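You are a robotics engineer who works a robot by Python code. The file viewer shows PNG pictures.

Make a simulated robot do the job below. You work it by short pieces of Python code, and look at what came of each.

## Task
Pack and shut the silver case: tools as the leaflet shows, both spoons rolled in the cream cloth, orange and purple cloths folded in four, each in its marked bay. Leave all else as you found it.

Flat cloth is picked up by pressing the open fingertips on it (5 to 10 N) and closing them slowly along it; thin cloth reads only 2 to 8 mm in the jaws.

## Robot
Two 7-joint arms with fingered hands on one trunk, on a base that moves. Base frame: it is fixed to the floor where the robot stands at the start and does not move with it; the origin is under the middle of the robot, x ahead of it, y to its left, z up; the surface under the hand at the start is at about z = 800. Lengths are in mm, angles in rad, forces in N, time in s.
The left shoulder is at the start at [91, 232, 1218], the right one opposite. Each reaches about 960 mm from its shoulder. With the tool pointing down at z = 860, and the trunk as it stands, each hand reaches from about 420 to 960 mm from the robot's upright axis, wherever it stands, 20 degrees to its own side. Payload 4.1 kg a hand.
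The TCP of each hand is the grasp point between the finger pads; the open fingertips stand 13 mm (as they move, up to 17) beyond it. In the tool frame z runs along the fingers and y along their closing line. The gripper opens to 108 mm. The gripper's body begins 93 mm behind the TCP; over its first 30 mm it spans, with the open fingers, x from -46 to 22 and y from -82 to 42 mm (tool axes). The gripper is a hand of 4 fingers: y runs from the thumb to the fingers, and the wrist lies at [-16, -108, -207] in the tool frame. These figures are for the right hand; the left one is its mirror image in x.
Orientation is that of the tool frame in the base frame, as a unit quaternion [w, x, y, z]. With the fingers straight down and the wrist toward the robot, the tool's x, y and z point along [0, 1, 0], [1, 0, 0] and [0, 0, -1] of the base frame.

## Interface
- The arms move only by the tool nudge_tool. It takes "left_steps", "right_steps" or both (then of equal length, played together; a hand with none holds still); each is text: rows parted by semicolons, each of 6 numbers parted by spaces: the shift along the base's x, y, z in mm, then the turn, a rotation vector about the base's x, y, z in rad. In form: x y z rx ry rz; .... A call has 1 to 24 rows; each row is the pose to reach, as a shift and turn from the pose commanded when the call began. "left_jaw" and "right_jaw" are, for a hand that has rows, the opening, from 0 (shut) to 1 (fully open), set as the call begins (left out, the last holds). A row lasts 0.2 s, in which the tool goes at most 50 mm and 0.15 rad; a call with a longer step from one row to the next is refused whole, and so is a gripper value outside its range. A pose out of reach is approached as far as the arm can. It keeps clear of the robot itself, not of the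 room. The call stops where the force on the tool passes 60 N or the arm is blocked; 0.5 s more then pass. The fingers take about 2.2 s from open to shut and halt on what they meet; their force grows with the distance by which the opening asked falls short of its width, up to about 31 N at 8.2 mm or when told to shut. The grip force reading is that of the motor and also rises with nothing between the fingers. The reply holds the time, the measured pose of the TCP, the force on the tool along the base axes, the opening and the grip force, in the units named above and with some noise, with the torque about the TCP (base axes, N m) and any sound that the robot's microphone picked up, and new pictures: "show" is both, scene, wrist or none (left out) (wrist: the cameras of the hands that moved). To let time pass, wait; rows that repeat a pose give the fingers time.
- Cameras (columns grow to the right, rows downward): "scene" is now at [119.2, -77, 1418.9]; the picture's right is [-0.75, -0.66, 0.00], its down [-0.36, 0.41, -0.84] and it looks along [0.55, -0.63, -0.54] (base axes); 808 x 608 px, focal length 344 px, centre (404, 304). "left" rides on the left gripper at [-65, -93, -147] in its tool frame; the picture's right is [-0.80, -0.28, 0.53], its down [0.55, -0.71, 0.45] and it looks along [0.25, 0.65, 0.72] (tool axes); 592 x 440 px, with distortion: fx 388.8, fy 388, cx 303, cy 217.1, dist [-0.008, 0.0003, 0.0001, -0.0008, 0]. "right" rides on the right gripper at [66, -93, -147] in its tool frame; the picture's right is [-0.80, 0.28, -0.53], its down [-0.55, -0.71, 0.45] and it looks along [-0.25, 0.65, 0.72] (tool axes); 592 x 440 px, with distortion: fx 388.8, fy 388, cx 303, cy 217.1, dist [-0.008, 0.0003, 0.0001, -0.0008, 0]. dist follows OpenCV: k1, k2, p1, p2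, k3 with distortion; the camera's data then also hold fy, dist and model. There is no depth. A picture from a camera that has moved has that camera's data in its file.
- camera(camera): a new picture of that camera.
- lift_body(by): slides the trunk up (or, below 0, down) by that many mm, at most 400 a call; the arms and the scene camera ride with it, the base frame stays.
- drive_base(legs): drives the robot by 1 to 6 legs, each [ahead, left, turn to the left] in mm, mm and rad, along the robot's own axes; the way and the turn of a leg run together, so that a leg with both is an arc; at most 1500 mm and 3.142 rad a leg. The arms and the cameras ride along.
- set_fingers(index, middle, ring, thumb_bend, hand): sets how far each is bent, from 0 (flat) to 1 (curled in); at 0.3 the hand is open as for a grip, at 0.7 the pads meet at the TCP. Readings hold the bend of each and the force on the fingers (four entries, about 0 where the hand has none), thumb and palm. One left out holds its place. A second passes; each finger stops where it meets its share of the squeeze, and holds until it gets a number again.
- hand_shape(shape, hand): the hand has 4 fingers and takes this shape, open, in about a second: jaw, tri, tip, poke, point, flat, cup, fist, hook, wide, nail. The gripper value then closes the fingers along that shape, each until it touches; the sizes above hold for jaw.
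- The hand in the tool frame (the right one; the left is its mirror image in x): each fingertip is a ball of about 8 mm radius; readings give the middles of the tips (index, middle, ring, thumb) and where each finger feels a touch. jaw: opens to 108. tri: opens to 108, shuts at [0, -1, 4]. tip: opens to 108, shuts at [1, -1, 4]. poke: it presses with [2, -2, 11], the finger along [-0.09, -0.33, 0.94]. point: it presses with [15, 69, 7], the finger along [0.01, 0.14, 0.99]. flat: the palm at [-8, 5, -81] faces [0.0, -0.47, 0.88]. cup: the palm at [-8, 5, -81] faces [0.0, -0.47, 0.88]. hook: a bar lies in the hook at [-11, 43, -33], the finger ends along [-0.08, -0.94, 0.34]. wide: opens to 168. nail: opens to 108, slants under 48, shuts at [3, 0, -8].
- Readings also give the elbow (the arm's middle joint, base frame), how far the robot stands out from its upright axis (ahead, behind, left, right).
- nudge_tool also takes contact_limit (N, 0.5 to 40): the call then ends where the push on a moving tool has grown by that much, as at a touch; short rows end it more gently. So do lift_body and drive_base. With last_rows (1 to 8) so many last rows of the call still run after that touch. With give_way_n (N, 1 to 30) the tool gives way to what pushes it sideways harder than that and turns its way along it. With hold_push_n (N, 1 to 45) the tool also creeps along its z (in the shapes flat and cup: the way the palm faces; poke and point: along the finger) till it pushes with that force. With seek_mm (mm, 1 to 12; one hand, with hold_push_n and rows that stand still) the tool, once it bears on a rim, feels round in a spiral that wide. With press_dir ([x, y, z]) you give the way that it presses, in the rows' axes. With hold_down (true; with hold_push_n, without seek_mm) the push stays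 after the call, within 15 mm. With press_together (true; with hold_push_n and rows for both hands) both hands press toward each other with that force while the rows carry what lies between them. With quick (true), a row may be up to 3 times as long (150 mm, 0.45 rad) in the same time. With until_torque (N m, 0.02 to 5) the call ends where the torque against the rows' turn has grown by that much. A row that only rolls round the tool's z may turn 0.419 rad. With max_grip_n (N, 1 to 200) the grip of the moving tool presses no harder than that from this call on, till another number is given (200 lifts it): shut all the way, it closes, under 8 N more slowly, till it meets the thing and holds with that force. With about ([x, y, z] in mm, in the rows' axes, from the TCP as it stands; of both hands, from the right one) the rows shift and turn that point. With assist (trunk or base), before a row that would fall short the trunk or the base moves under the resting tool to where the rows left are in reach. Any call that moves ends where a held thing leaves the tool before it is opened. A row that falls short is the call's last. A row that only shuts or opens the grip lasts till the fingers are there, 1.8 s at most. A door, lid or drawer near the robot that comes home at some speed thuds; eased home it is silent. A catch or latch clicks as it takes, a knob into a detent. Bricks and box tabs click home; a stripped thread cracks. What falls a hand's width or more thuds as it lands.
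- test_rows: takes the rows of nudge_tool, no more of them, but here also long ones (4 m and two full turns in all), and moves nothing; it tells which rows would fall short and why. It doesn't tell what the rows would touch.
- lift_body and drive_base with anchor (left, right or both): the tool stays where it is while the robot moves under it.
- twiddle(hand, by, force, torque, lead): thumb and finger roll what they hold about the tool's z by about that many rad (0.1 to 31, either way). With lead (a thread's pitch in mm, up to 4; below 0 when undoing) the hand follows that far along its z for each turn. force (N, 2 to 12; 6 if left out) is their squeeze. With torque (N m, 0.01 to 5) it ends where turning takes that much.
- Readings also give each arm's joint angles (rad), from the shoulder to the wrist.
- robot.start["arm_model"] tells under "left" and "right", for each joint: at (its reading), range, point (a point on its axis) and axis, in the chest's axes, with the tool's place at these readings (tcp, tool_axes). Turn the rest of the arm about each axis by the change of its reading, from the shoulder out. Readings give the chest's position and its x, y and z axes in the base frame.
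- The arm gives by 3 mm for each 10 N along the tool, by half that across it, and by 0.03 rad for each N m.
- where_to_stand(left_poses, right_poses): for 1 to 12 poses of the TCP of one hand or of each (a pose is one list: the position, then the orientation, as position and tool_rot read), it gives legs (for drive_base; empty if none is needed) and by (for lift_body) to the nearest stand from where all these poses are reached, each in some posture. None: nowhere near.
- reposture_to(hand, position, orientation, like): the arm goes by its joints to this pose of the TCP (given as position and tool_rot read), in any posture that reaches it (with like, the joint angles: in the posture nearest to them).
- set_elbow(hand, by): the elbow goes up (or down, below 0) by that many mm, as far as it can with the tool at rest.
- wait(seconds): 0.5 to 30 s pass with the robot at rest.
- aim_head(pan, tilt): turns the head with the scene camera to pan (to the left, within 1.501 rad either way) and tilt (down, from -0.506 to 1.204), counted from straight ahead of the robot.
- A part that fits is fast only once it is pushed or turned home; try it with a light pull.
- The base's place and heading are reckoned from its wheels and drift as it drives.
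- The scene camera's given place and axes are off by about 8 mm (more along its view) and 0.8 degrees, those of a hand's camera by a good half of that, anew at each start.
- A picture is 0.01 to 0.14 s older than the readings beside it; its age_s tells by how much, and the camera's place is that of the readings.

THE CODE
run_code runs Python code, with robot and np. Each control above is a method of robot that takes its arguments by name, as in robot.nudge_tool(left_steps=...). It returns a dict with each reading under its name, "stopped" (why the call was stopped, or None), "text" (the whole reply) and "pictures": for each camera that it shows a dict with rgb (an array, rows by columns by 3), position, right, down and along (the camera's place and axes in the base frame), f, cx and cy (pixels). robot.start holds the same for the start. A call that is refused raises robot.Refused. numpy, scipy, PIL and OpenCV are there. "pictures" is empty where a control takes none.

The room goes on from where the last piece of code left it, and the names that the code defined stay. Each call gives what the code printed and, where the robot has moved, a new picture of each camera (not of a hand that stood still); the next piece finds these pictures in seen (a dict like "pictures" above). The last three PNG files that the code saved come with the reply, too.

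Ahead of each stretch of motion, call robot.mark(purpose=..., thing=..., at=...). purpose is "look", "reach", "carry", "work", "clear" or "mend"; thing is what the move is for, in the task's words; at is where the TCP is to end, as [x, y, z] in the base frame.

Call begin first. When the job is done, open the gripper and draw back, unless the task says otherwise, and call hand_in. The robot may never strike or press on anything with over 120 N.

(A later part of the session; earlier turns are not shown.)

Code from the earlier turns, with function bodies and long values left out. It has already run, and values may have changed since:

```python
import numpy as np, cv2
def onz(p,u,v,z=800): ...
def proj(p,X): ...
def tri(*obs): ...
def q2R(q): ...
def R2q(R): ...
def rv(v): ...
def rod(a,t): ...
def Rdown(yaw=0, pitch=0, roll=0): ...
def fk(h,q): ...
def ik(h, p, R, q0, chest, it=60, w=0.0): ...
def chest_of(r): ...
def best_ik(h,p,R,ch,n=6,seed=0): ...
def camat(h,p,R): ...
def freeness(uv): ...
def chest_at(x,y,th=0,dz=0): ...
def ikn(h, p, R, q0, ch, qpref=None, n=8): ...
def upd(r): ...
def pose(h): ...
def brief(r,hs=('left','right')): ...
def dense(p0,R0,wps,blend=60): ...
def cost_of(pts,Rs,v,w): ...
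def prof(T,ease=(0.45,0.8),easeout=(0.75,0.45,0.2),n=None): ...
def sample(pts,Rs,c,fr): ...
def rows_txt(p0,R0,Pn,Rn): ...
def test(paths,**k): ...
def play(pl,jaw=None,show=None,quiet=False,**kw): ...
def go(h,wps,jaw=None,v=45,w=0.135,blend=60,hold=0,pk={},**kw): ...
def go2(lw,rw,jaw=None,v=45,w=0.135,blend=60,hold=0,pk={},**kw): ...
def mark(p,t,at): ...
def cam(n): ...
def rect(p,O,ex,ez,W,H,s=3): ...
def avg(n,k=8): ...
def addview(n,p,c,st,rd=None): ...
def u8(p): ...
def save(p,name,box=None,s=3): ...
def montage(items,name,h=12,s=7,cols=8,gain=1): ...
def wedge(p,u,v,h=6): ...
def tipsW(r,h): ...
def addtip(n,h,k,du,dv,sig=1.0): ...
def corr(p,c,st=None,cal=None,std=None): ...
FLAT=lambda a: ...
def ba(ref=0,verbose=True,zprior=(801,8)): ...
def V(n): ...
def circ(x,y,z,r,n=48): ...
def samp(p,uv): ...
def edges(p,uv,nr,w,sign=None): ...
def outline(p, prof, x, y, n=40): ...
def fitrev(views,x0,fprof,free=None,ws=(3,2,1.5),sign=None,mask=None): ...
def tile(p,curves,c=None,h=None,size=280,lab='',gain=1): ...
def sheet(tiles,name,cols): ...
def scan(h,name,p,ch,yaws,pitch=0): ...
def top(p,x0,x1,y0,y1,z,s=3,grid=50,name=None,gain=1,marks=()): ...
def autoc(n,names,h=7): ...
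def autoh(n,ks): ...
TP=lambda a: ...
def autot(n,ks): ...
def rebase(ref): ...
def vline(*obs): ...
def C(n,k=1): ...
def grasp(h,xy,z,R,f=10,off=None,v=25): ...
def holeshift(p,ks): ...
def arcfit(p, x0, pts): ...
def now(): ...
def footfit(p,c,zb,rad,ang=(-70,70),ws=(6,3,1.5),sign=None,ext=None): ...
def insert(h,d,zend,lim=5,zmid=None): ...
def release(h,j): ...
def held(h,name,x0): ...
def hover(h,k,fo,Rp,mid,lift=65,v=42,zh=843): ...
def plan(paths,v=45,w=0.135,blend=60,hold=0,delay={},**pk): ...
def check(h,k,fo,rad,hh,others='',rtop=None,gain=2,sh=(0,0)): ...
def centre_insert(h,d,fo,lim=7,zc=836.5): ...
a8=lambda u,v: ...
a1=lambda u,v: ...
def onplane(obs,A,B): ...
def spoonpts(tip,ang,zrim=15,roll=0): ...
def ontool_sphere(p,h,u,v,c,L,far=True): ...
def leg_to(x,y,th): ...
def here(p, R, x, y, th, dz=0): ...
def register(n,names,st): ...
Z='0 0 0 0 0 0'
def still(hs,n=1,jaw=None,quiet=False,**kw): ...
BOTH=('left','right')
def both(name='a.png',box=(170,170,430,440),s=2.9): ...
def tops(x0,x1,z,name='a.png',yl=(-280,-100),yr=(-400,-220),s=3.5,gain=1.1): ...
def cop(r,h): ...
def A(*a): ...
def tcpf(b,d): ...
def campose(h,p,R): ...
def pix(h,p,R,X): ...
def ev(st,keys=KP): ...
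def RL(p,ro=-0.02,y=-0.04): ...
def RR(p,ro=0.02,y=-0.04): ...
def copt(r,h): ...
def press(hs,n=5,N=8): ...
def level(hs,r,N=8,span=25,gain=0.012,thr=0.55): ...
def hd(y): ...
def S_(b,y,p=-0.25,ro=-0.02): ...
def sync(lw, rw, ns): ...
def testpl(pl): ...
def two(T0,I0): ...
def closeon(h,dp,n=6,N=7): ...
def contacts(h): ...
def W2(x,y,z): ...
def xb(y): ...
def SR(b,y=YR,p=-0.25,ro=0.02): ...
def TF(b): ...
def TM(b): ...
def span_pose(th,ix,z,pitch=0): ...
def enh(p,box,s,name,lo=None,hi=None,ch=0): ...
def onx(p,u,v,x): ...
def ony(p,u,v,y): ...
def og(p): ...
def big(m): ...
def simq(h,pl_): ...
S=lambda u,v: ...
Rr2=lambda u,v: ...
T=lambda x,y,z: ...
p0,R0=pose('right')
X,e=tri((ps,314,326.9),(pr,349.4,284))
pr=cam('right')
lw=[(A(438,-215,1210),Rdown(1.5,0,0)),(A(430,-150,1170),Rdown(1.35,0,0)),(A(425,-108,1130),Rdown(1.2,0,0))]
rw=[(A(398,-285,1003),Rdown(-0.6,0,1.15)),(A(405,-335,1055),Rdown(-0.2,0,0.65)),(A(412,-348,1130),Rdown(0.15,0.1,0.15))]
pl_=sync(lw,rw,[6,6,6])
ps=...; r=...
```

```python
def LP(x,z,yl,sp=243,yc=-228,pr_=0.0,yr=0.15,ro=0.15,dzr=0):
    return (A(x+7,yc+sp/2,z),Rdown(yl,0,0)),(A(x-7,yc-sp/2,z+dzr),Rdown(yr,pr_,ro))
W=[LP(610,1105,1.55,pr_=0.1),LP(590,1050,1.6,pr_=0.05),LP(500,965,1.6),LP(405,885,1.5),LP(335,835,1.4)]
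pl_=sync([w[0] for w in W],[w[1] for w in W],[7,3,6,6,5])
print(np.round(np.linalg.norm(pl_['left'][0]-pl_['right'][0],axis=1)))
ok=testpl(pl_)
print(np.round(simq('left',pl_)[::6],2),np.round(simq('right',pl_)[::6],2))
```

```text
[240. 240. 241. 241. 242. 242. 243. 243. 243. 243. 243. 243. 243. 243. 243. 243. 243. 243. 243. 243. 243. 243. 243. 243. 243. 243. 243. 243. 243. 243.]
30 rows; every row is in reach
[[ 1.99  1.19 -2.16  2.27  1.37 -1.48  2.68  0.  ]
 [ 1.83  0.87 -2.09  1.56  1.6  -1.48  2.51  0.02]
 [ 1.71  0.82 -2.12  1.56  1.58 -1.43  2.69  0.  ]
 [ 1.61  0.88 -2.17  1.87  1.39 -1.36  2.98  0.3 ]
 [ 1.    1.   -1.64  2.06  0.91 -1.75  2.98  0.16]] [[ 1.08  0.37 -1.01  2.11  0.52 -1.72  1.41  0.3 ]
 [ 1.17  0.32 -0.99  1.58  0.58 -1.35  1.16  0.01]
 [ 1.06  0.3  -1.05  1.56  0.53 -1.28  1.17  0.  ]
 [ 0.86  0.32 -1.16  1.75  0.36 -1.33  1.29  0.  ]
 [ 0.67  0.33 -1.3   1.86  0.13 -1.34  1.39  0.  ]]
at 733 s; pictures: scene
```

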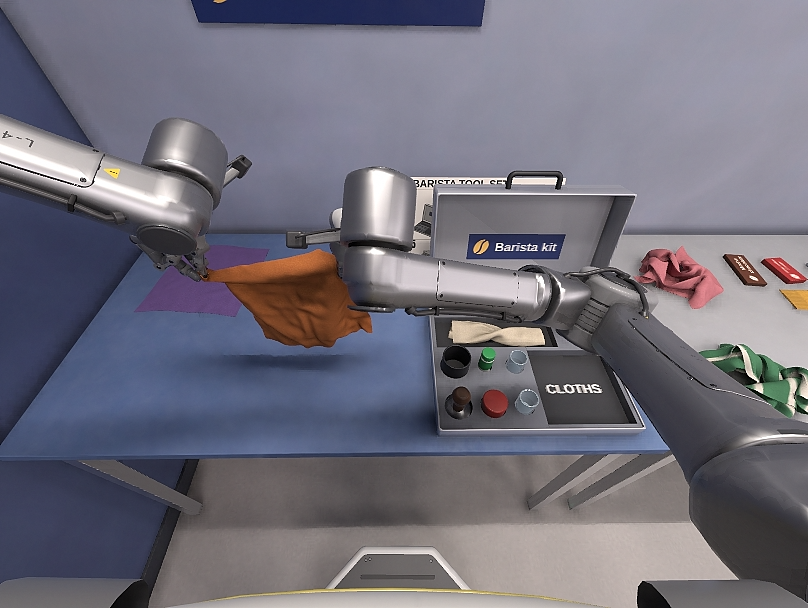

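```python
pl_=sync([W[0][0]],[W[0][1]],[8])
mark('mend','orange cloth',W[-1][1][0])
r=play(pl_,jaw={'left':0,'right':0});print(r['left_fingertips'],r['right_fingertips'])
ps=cam('scene');save(ps,'a.png',(200,160,420,340),4.5)
```

```text
t 736.0 stopped None {}
  left [616.9, -105.7, 1105.5] [0.0, 0.012, 1.0, 0.004] F [-0.5, -1.1, 0.0] gap 0.0 grip 31.3 ff [0.1, 0.0, 0.1, 0.0, 0.1, 0.1] 
     q [1.794, 0.824, -2.065, 1.414, 1.614, -1.517, 2.47] elb [314.1, -63.0, 1449.0]
  right [603.9, -351.1, 1104.9] [-0.023, 0.652, 0.752, 0.09] F [0.2, 0.0, 0.8] gap 0.0 grip 30.8 ff [0.0, 0.0, 0.0, 0.1, 0.1, 0.1] 
     q [1.204, 0.3, -0.988, 1.48, 0.595, -1.29, 1.126] elb [280.8, -680.3, 1205.6]
  >> left joints allow a turn about the tool's z of: [1.92, -0.873]
  >> right joints allow a turn about the tool's z of: [0.349, -1.571]
[[-10.5, 2.0, 3.7], [10.2, -4.0, 1.8], [27.5, -3.7, -71.7], [-0.6, -6.2, 1.7]] [[10.1, 2.6, 4.6], [-9.4, 1.3, 5.1], [-26.3, -5.0, -71.4], [1.5, -4.8, 3.0]]
at 736 s; pictures: scene, right, left, a.png
```

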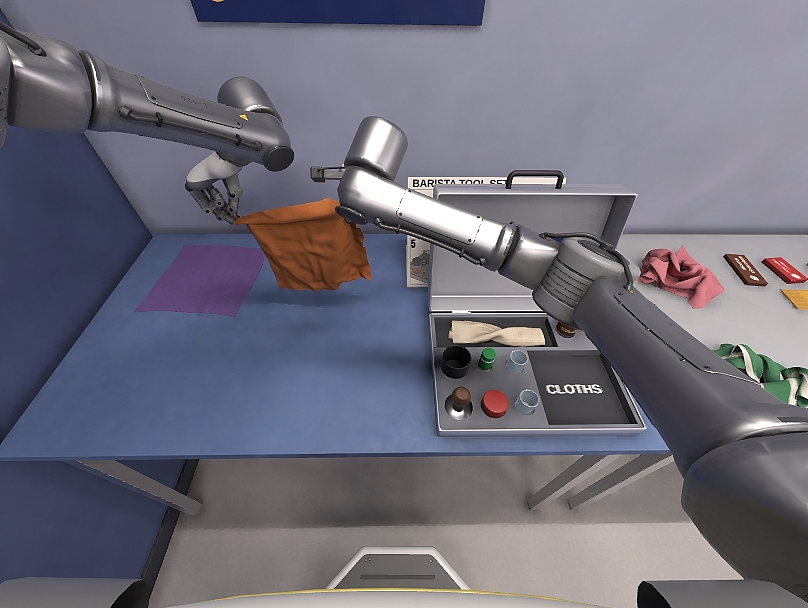

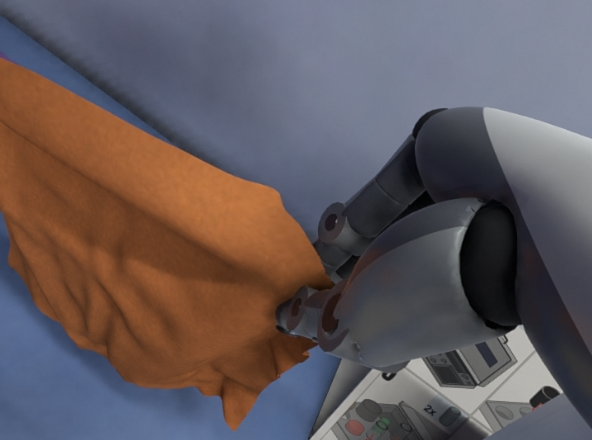

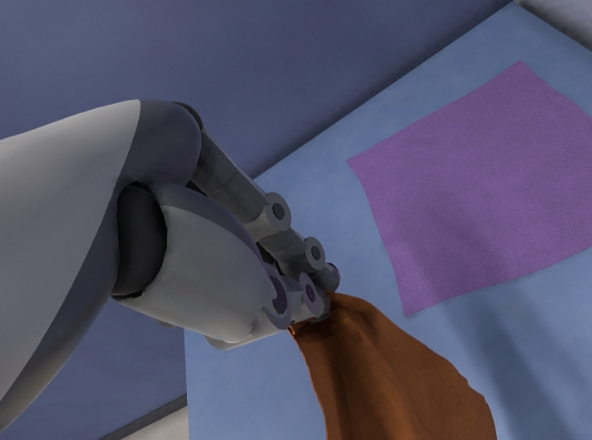

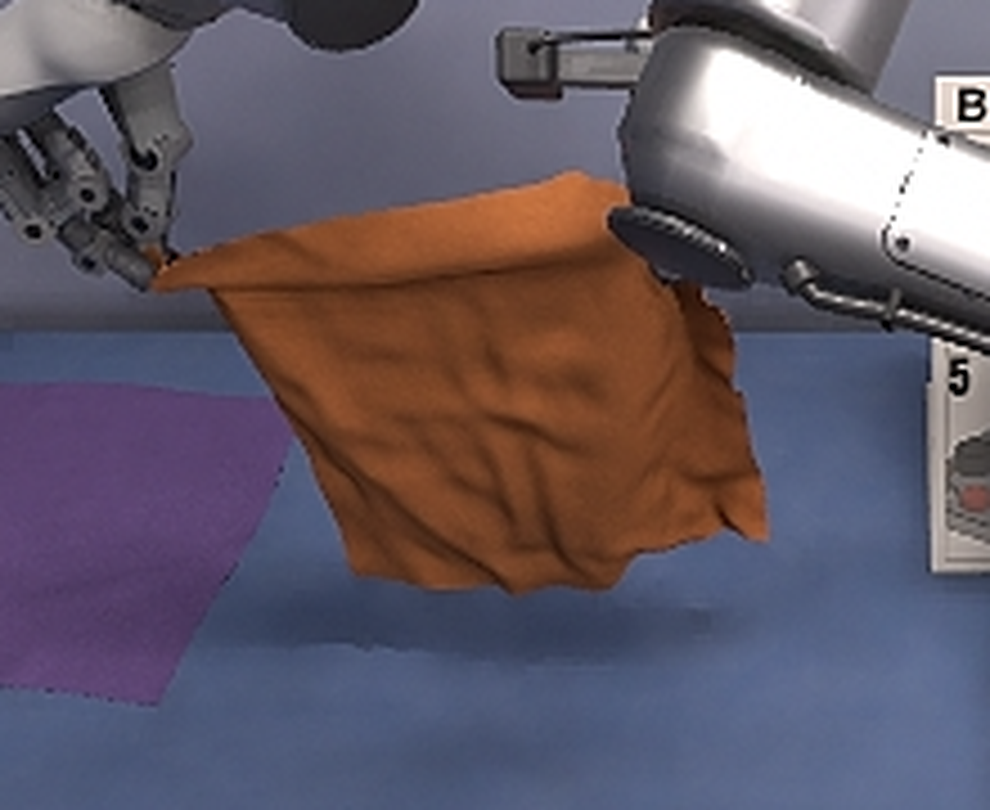

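```python
pl_=sync([w[0] for w in W[1:]],[w[1] for w in W[1:]],[4,6,6,5])
if testpl(pl_):
    r=play(pl_,jaw={'left':0,'right':0});print(r['left_fingertips'],r['right_fingertips'])
    ps=cam('scene');save(ps,'a.png',(150,230,450,470),3.3)
```

```text
24 rows; every row is in reach
t 743.2 stopped None {}
  left [342.2, -106.9, 835.2] [0.0, 0.082, 0.997, -0.003] F [0.7, -0.1, -0.4] gap 0.0 grip 30.8 ff [0.1, 0.0, 0.1, 0.0, 0.1, 0.1] 
     q [0.908, 1.007, -1.676, 2.14, 0.778, -1.754, 3.019] elb [221.9, 81.9, 1203.3]
  right [326.1, -348.6, 834.4] [-0.058, 0.649, 0.757, 0.046] F [0.0, 0.5, 0.3] gap 0.0 grip 31.3 ff [0.0, 0.0, 0.0, 0.1, 0.1, 0.0] 
     q [0.6, 0.333, -1.375, 1.887, 0.026, -1.347, 1.445] elb [123.7, -735.1, 1012.4]
  >> left joints allow a turn about the tool's z of: [6.283, -0.175]
  >> right joints allow a turn about the tool's z of: [0.698, -4.014]
[[-10.5, 2.0, 3.7], [10.2, -4.0, 1.8], [27.5, -3.7, -71.7], [-0.6, -6.2, 1.7]] [[10.1, 2.6, 4.6], [-9.4, 1.3, 5.1], [-26.3, -5.0, -71.4], [1.5, -4.8, 3.0]]
at 743 s; pictures: scene, right, left, a.png
```

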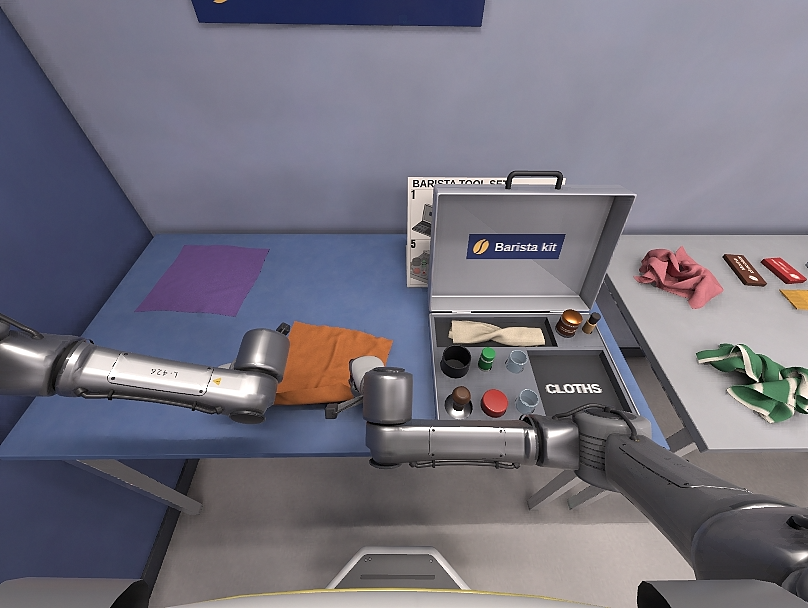

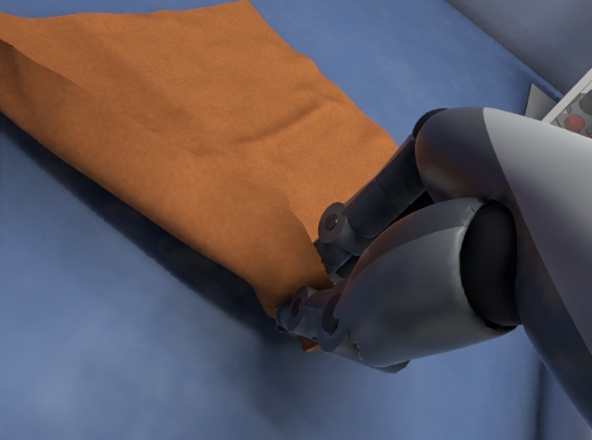

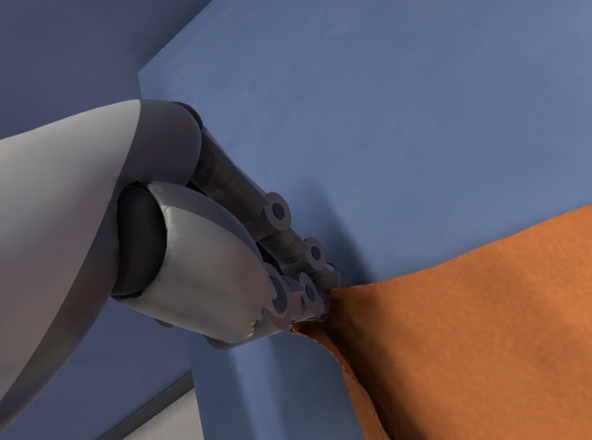

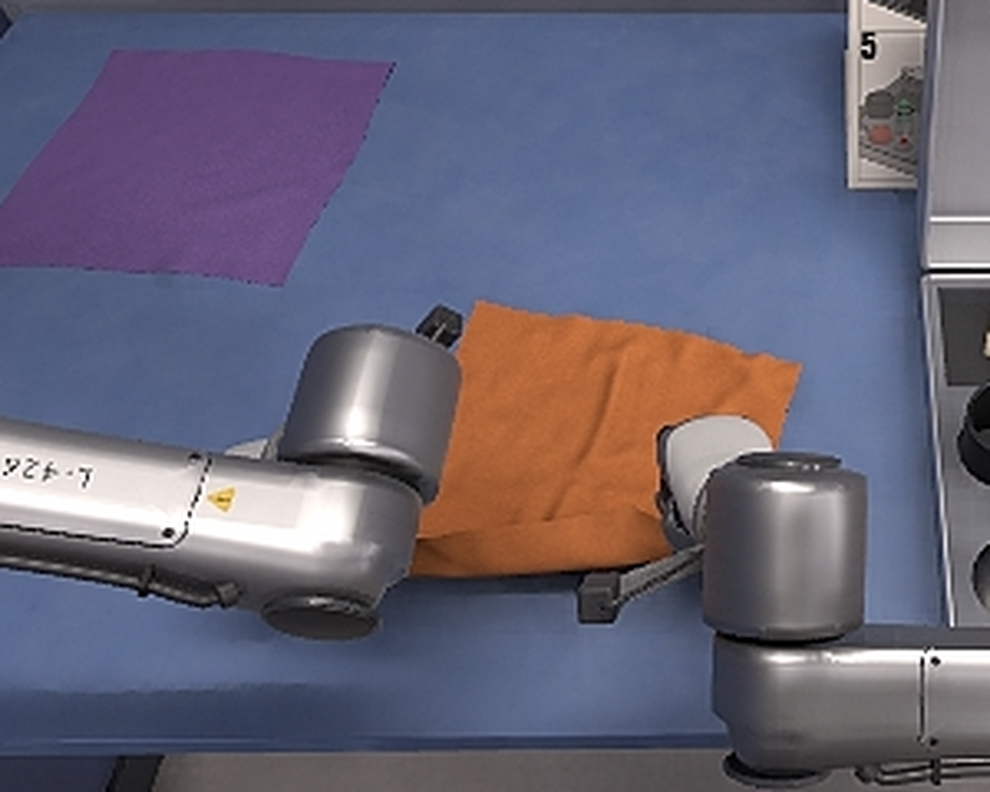

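```python
ps=cam('scene');pr=cam('right');pl=cam('left')
top(ps,240,660,-470,-40,803,2.2,50,'a.png',marks=[pose('left')[0][:2],pose('right')[0][:2]])
top(pr,240,660,-470,-40,803,2.2,50,'b.png',marks=[pose('left')[0][:2],pose('right')[0][:2]])
top(pl,240,660,-470,-40,803,2.2,50,'c.png',marks=[pose('left')[0][:2],pose('right')[0][:2]])
print(onz(ps,294.8,320.9,803),onz(ps,393,340.6,803),onz(pr,247,0,803))
```

```text
[ 570.65 -169.64  803.  ] [ 486.42 -422.12  803.  ] [ 577.73 -172.37  803.  ]
at 743 s; pictures: a.png, b.png, c.png
```

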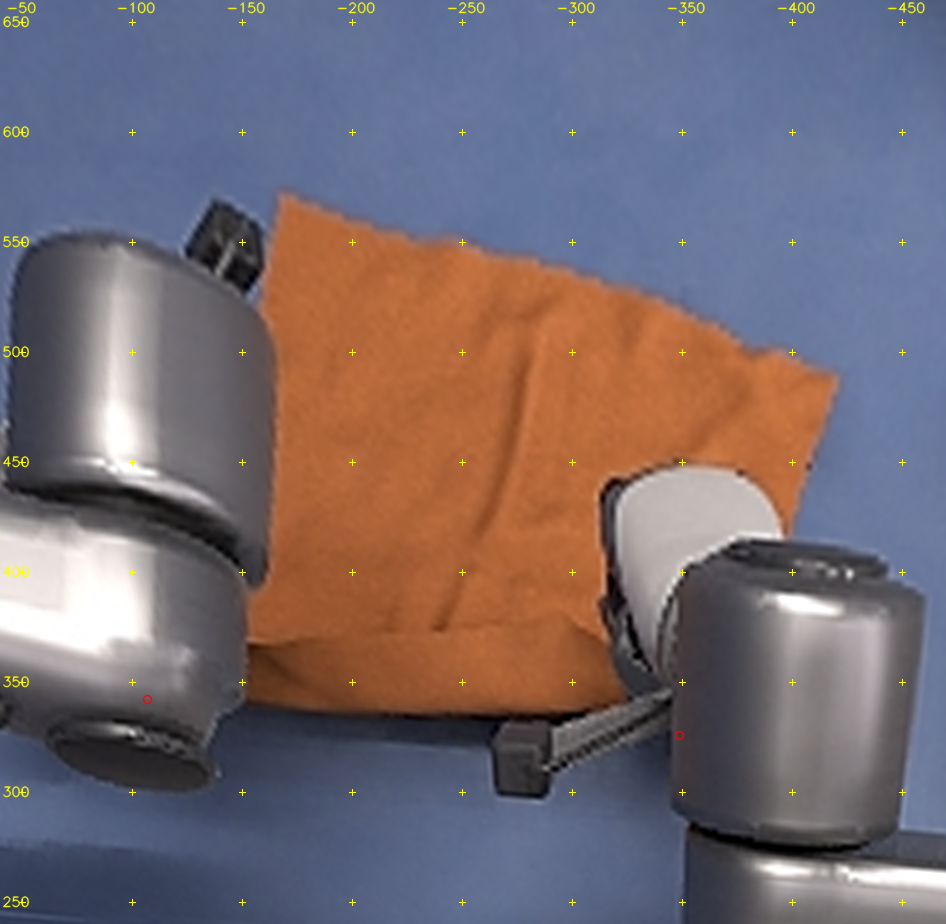

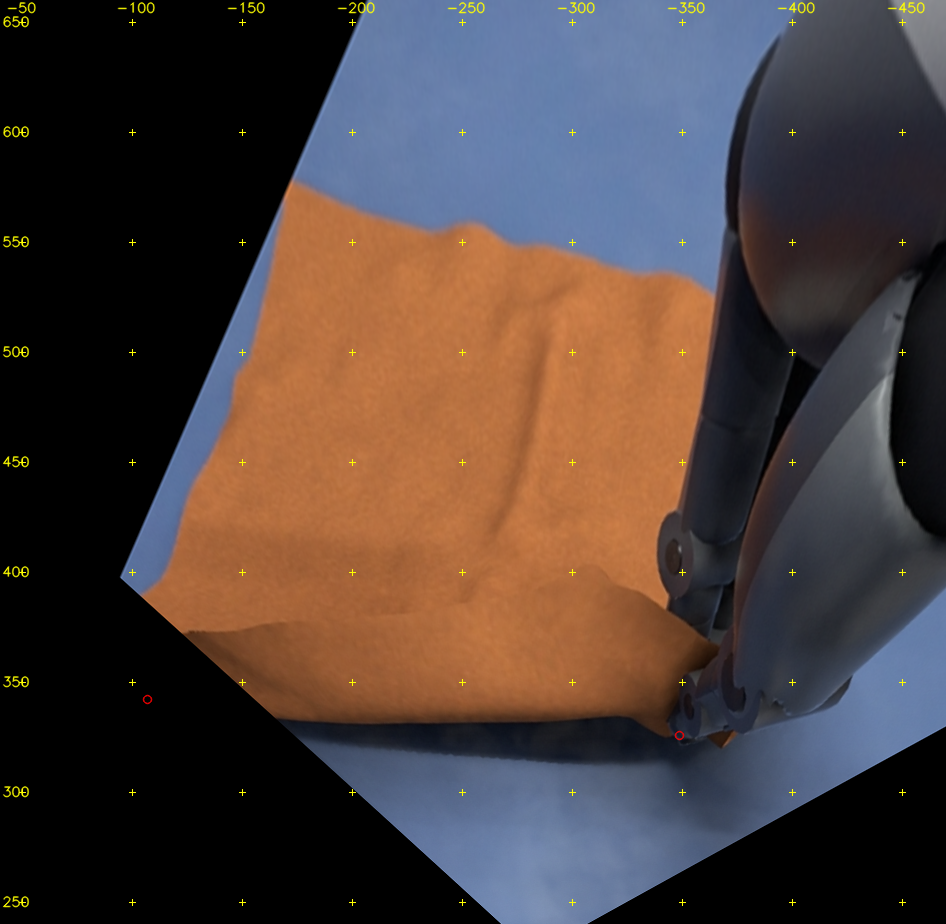

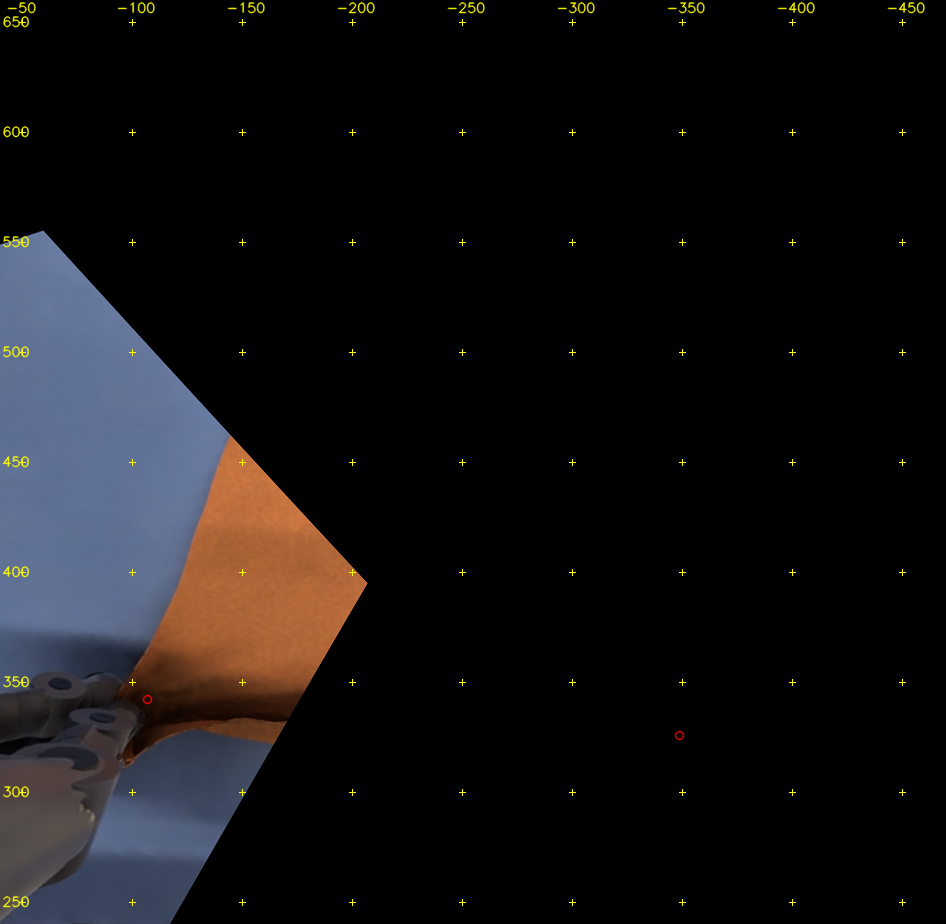

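```python
u=A(0.948,-0.32,0)
pL,RLc=pose('left');pR,RRc=pose('right')
Rr1=Rdown(-0.1,0.1,0.05);Rl1=Rdown(1.25,0,0)
lw=[(A(338,-105,821),Rl1)];rw=[(A(322,-348,821),Rr1)]
pl1=sync(lw,rw,[3]);testpl(pl1)
lw2=lw+[(A(338,-105,819)-12*u,Rdown(1.15,0,0)),(A(338,-105,819)-48*u,Rdown(0.95,0,0)),(A(300,-70,880),Rdown(0.5,0,0))]
rw2=rw+[(A(322,-346,819)-40*u,Rdown(-0.15,0.0,0.03)),(A(322,-344,819)-118*u,Rdown(-0.15,-0.1,0.03)),(A(235,-335,880),Rdown(-0.1,0,0))]
testpl(sync(lw2,rw2,[3,4,5,4]))
```

```text
6 rows; every row is in reach
19 rows; every row is in reach
at 743 s; pictures: scene
```

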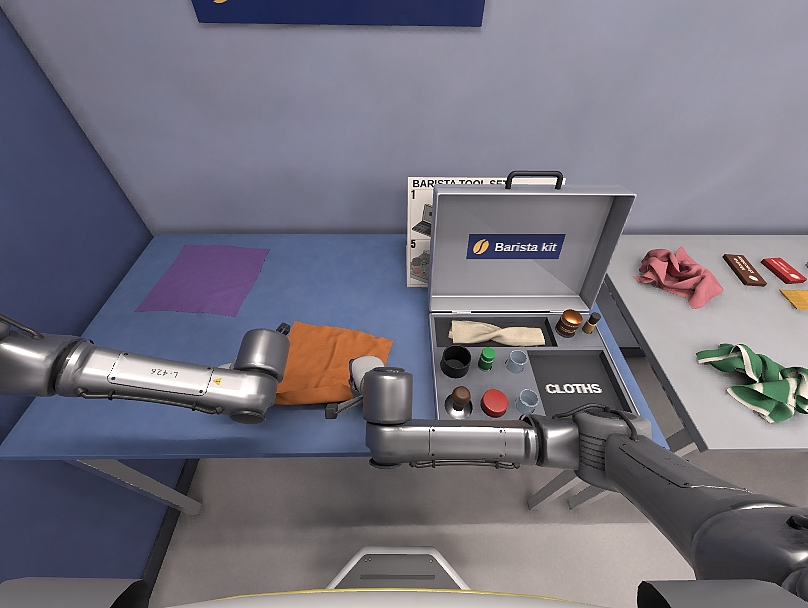

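```python
mark('mend','orange cloth',rw[0][0])
r=play(pl1,jaw={'left':0,'right':0},quiet=True)
r=still(BOTH,2,jaw=0.25)
ps=cam('scene');save(ps,'a.png',(150,230,450,470),3.3)
```

```text
t 746.4 stopped None {}
  left [336.7, -104.2, 820.0] [0.002, 0.162, 0.987, 0.001] F [-0.4, -0.6, -0.5] gap 28.0 grip 0.1 ff [0.0, 0.0, 0.0, 0.0, 0.0, 0.1] 
     q [0.89, 1.012, -1.745, 2.142, 0.634, -1.703, 2.92] elb [216.1, 87.7, 1199.0]
  right [323.1, -349.4, 822.7] [0.02, 0.742, 0.668, 0.052] F [0.2, 1.0, 0.0] gap 29.4 grip 0.1 ff [0.0, 0.0, 0.1, 0.0, 0.0, 0.0] 
     q [0.543, 0.201, -1.424, 1.77, -0.204, -1.585, 1.618] elb [104.6, -686.2, 987.2]
  >> left joints allow a turn about the tool's z of: [6.283, -0.349]
  >> right joints allow a turn about the tool's z of: [0.524, -4.189]
   tips [[-8.2, 20.9, 4.1], [9.1, 21.1, 4.4], [27.2, -7.8, -60.3], [1.3, -21.7, 3.3]]
   tips [[9.1, 20.5, 4.2], [-10.2, 20.6, 3.5], [-27.2, -7.9, -60.1], [-1.3, -22.8, 3.5]]
at 747 s; pictures: scene, right, left, a.png
```

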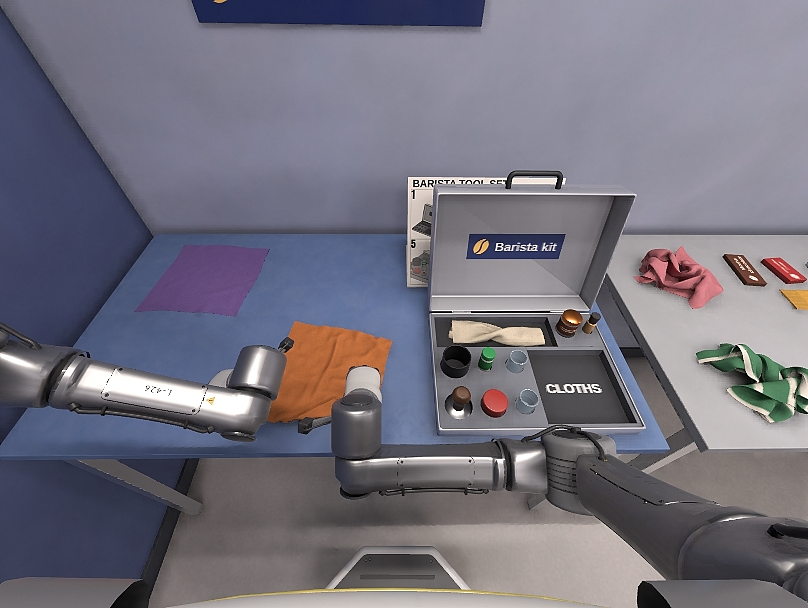

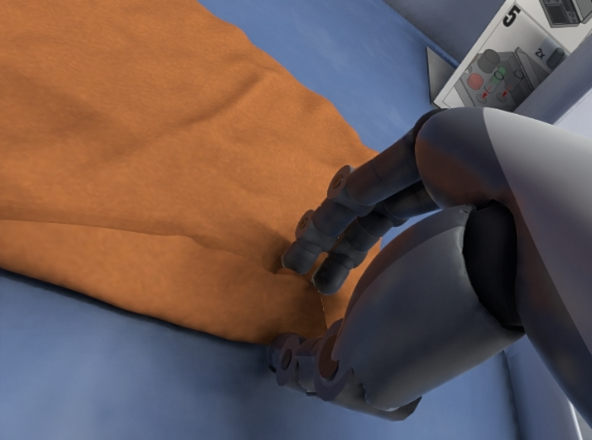

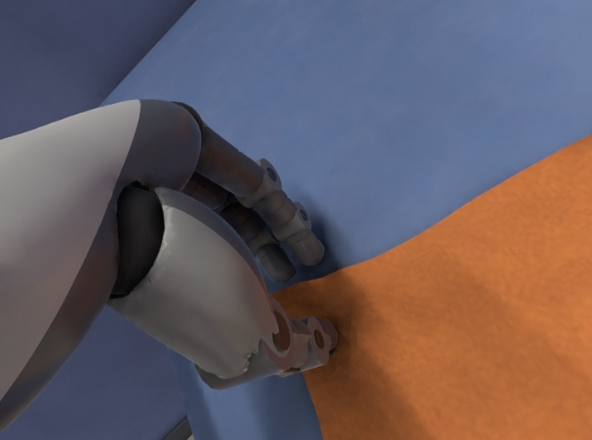

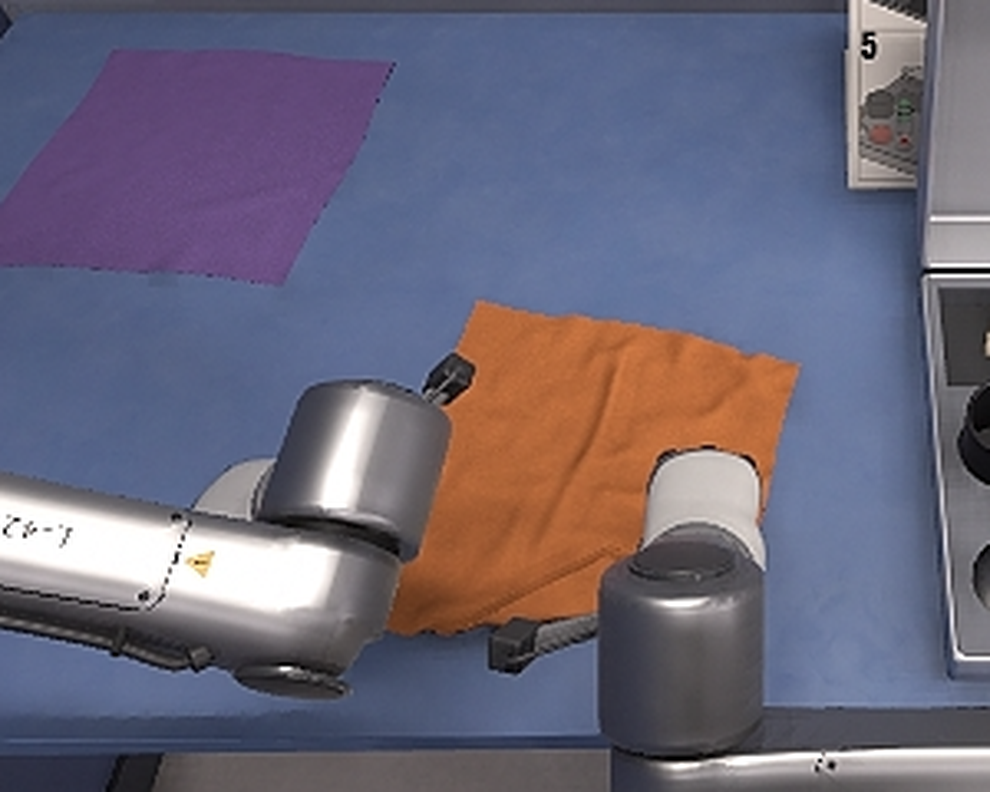

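```python
pr=cam('right')
im=pr['rgb'][190:380,130:400].astype(float);save(np.clip((im-25)*1.7,0,255),'b.png',None,4)
top(pr,220,460,-420,-160,806,3.5,25,'c.png',gain=1.4,marks=[(c[0],c[1],8) for c in contacts('right')]);print(contacts('right'))
```

```text
[array([ 344.75, -342.38,  821.02]), array([ 342.8 , -361.59,  820.75]), array([ 300.77, -348.12,  816.9 ])]
at 747 s; pictures: b.png, c.png
```

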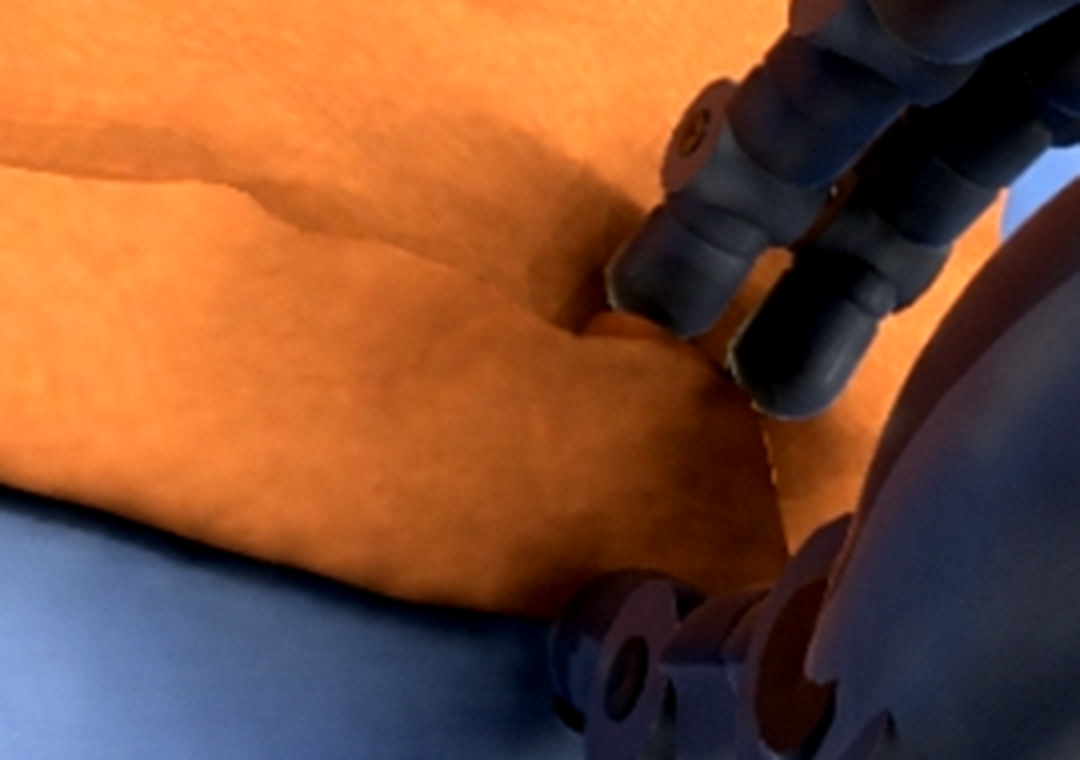

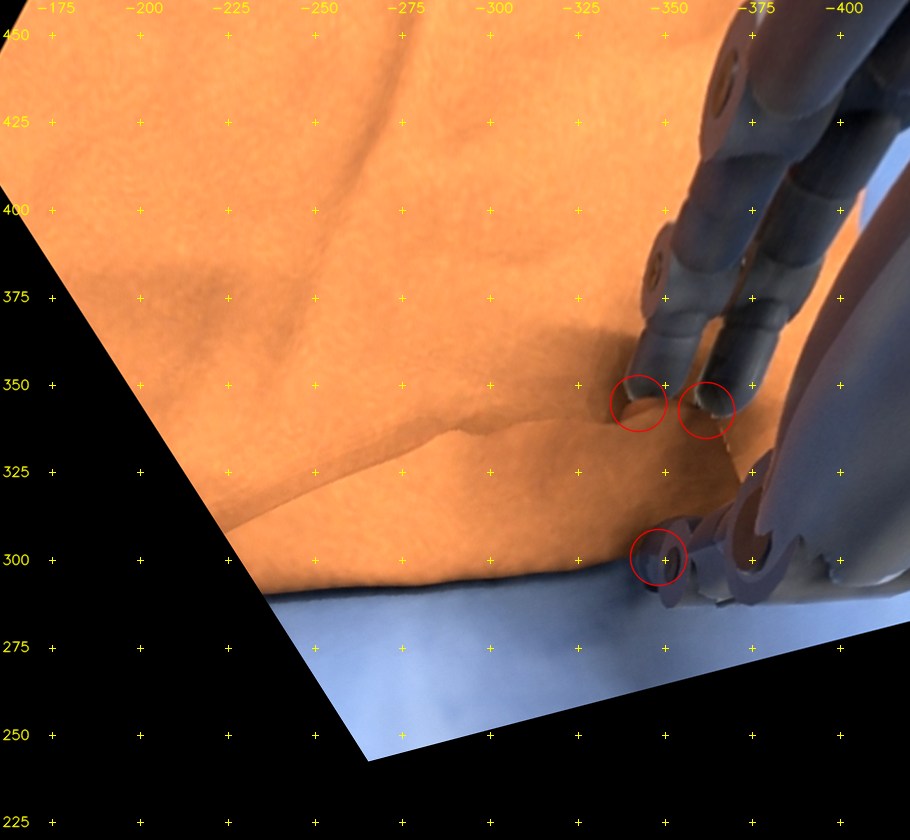

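```python
Rs=Rdown(-0.25,-0.4,0.02);m=A(0,45,4.5)
BP=lambda x,y,z,R=Rs:(A(x,y,z)-R@m,R)
rw=[BP(368,-357,822),BP(362,-356,812.5),BP(300,-342,812.5),BP(228,-323,813),BP(225,-322,850)]
lw=[(A(345,-110,865),Rdown(1.05,0,0)),(A(360,-115,880),Rdown(0.8,0,0)),(A(385,-125,890),Rdown(0.35,0,0)),(A(410,-135,895),Rdown(-0.15,0,0)),(A(415,-140,895),Rdown(-0.32,0,0))]
pl_=sync(lw,rw,[5,2,4,4,3])
if testpl(pl_):
    mark('mend','orange cloth',rw[3][0])
    r=play(pl_,jaw={'left':0.4,'right':0.7})
    ps=cam('scene');save(ps,'a.png',(150,230,450,470),3.3)
    pr=cam('right');top(pr,180,460,-420,-160,803,3,25,'c.png',gain=1.2)
```

```text
21 rows; every row is in reach
t 751.1 stopped None {}
  left [414.4, -140.2, 894.9] [-0.001, 0.811, 0.585, 0.001] F [-0.6, -0.4, 0.1] gap 42.2 grip 0.0 ff [0.0, 0.0, 0.0, 0.0, 0.0, 0.0] 
     q [1.147, 1.314, -1.995, 2.082, 0.014, -0.642, 1.798] elb [187.4, 136.8, 1318.0]
  right [185.7, -310.6, 870.7] [-0.161, 0.774, 0.602, -0.112] F [-0.1, 0.5, 0.1] gap 75.7 grip 0.0 ff [0.0, 0.0, 0.0, 0.0, 0.0, 0.1] 
     q [0.958, 0.195, -1.627, 2.108, 0.667, -1.773, 2.258] elb [225.9, -660.6, 1096.4]
  >> left joints allow a turn about the tool's z of: [5.934, -1.92]
  >> right joints allow a turn about the tool's z of: [0.873, -4.363]
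at 751 s; pictures: scene, right, left, a.png, c.png
```

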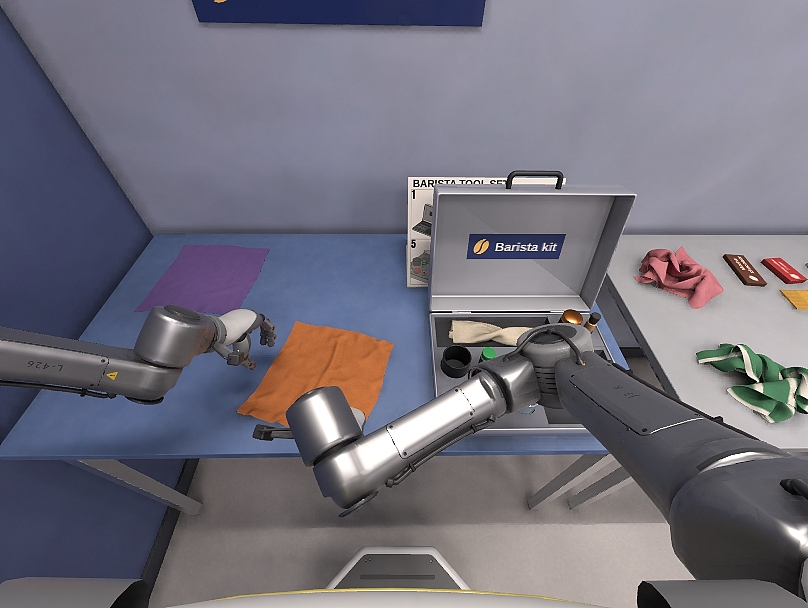

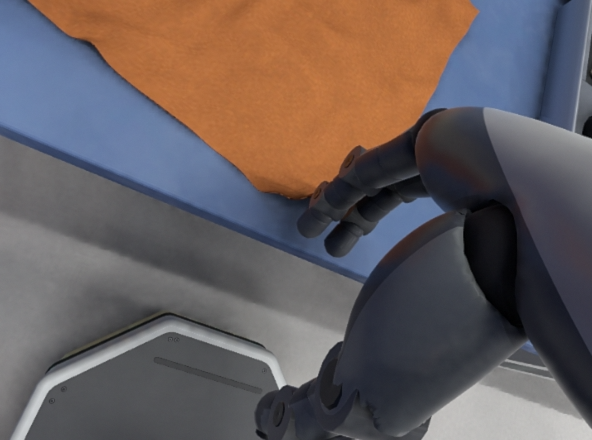

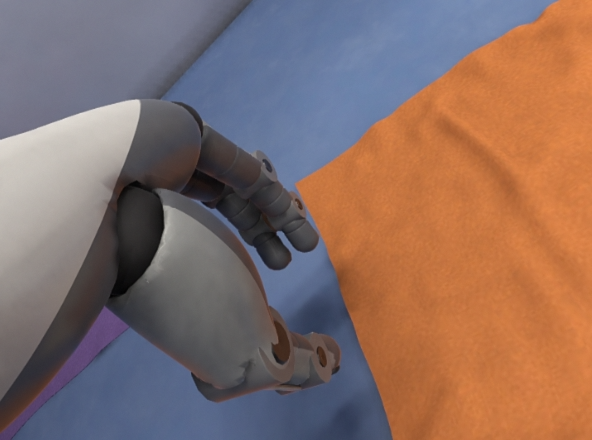

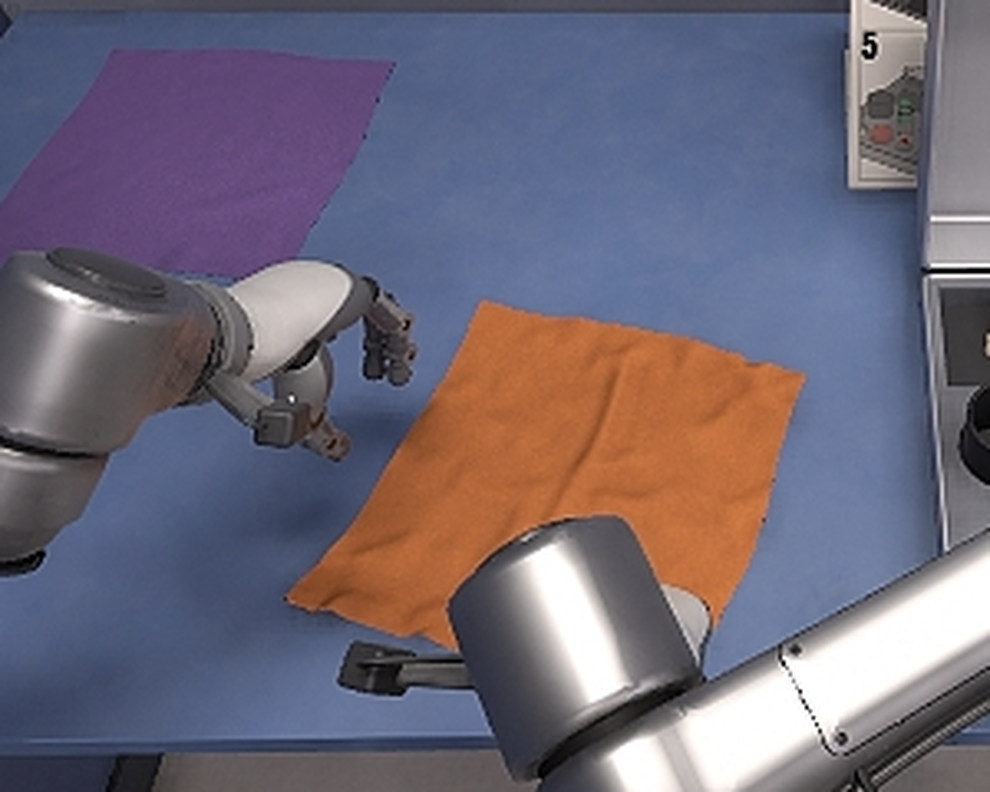

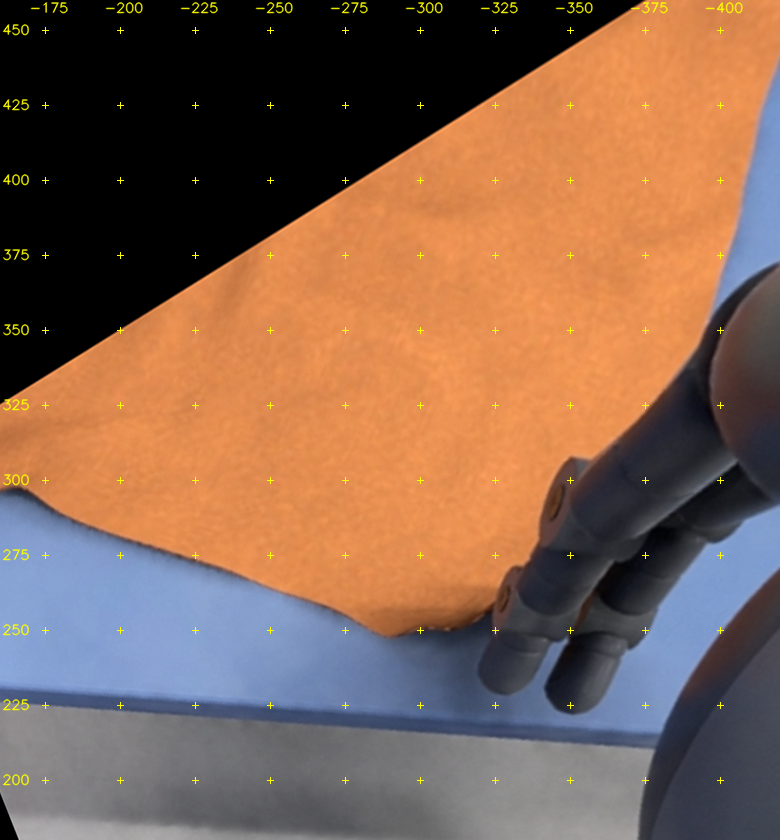

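```python
mark('reach','orange cloth',(372,-345,817))
r=go('right',[(A(270,-345,895),Rdown(-0.3,-0.2,0.02)),(A(372,-350,880),Rdown(-0.32,0,0.02))],jaw=0.42,v=35)
ps=cam('scene');top(ps,200,620,-470,-40,803,2.3,50,'a.png')
```

```text
t 753.4 stopped None {}
  right [371.7, -351.2, 879.5] [-0.008, 0.809, 0.588, 0.005] F [0.3, -0.1, 1.3] gap 44.1 grip 0.1 ff [0.0, 0.0, 0.0, 0.0, 0.0, 0.0] 
     q [1.161, 0.26, -1.707, 1.845, 0.506, -1.658, 2.215] elb [265.6, -669.4, 1165.4]
  >> right joints allow a turn about the tool's z of: [1.047, -4.712]
at 753 s; pictures: scene, right, a.png
```

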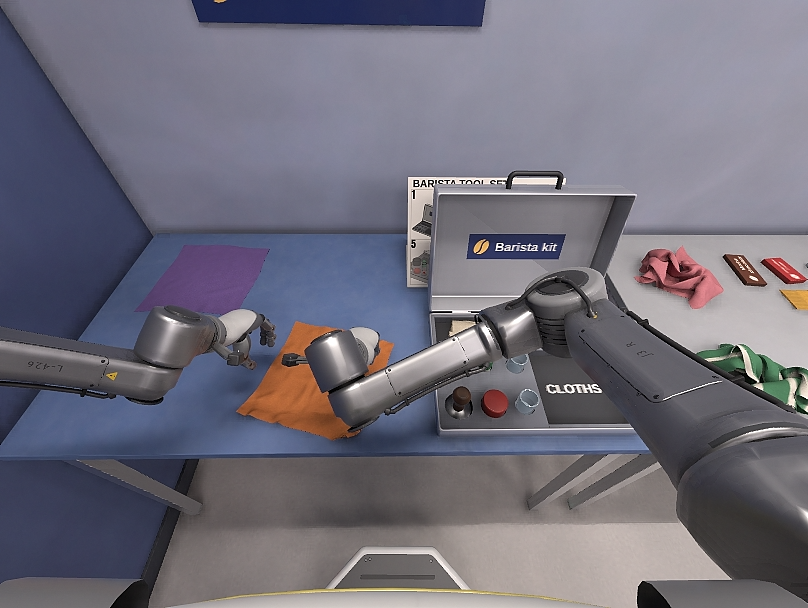

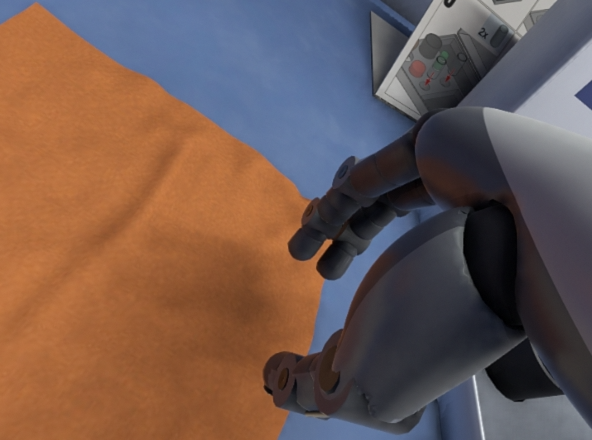

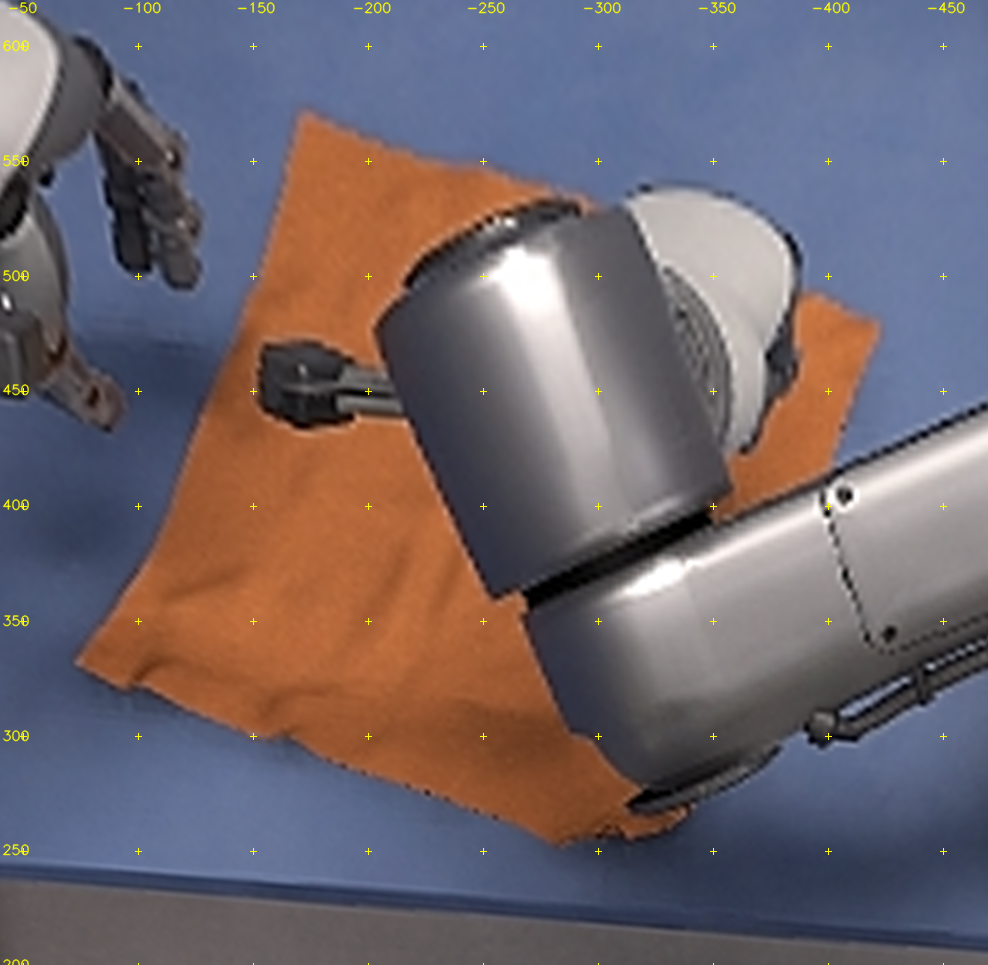

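```python
pr=cam('right');pl=cam('left')
print('A scene',onz(ps,*proj(ps,(572,-172,803)),803),'right',onz(pr,38,2,803),'left',onz(pl,295,183,803))
top(pr,200,620,-470,-40,803,2.0,50,'b.png');top(pl,200,620,-470,-40,803,2.0,50,'c.png')
```

```text
A scene [ 572.02 -171.92  803.  ] right [ 575.85 -172.87  803.  ] left [ 575.7  -181.81  803.  ]
at 753 s; pictures: b.png, c.png
```

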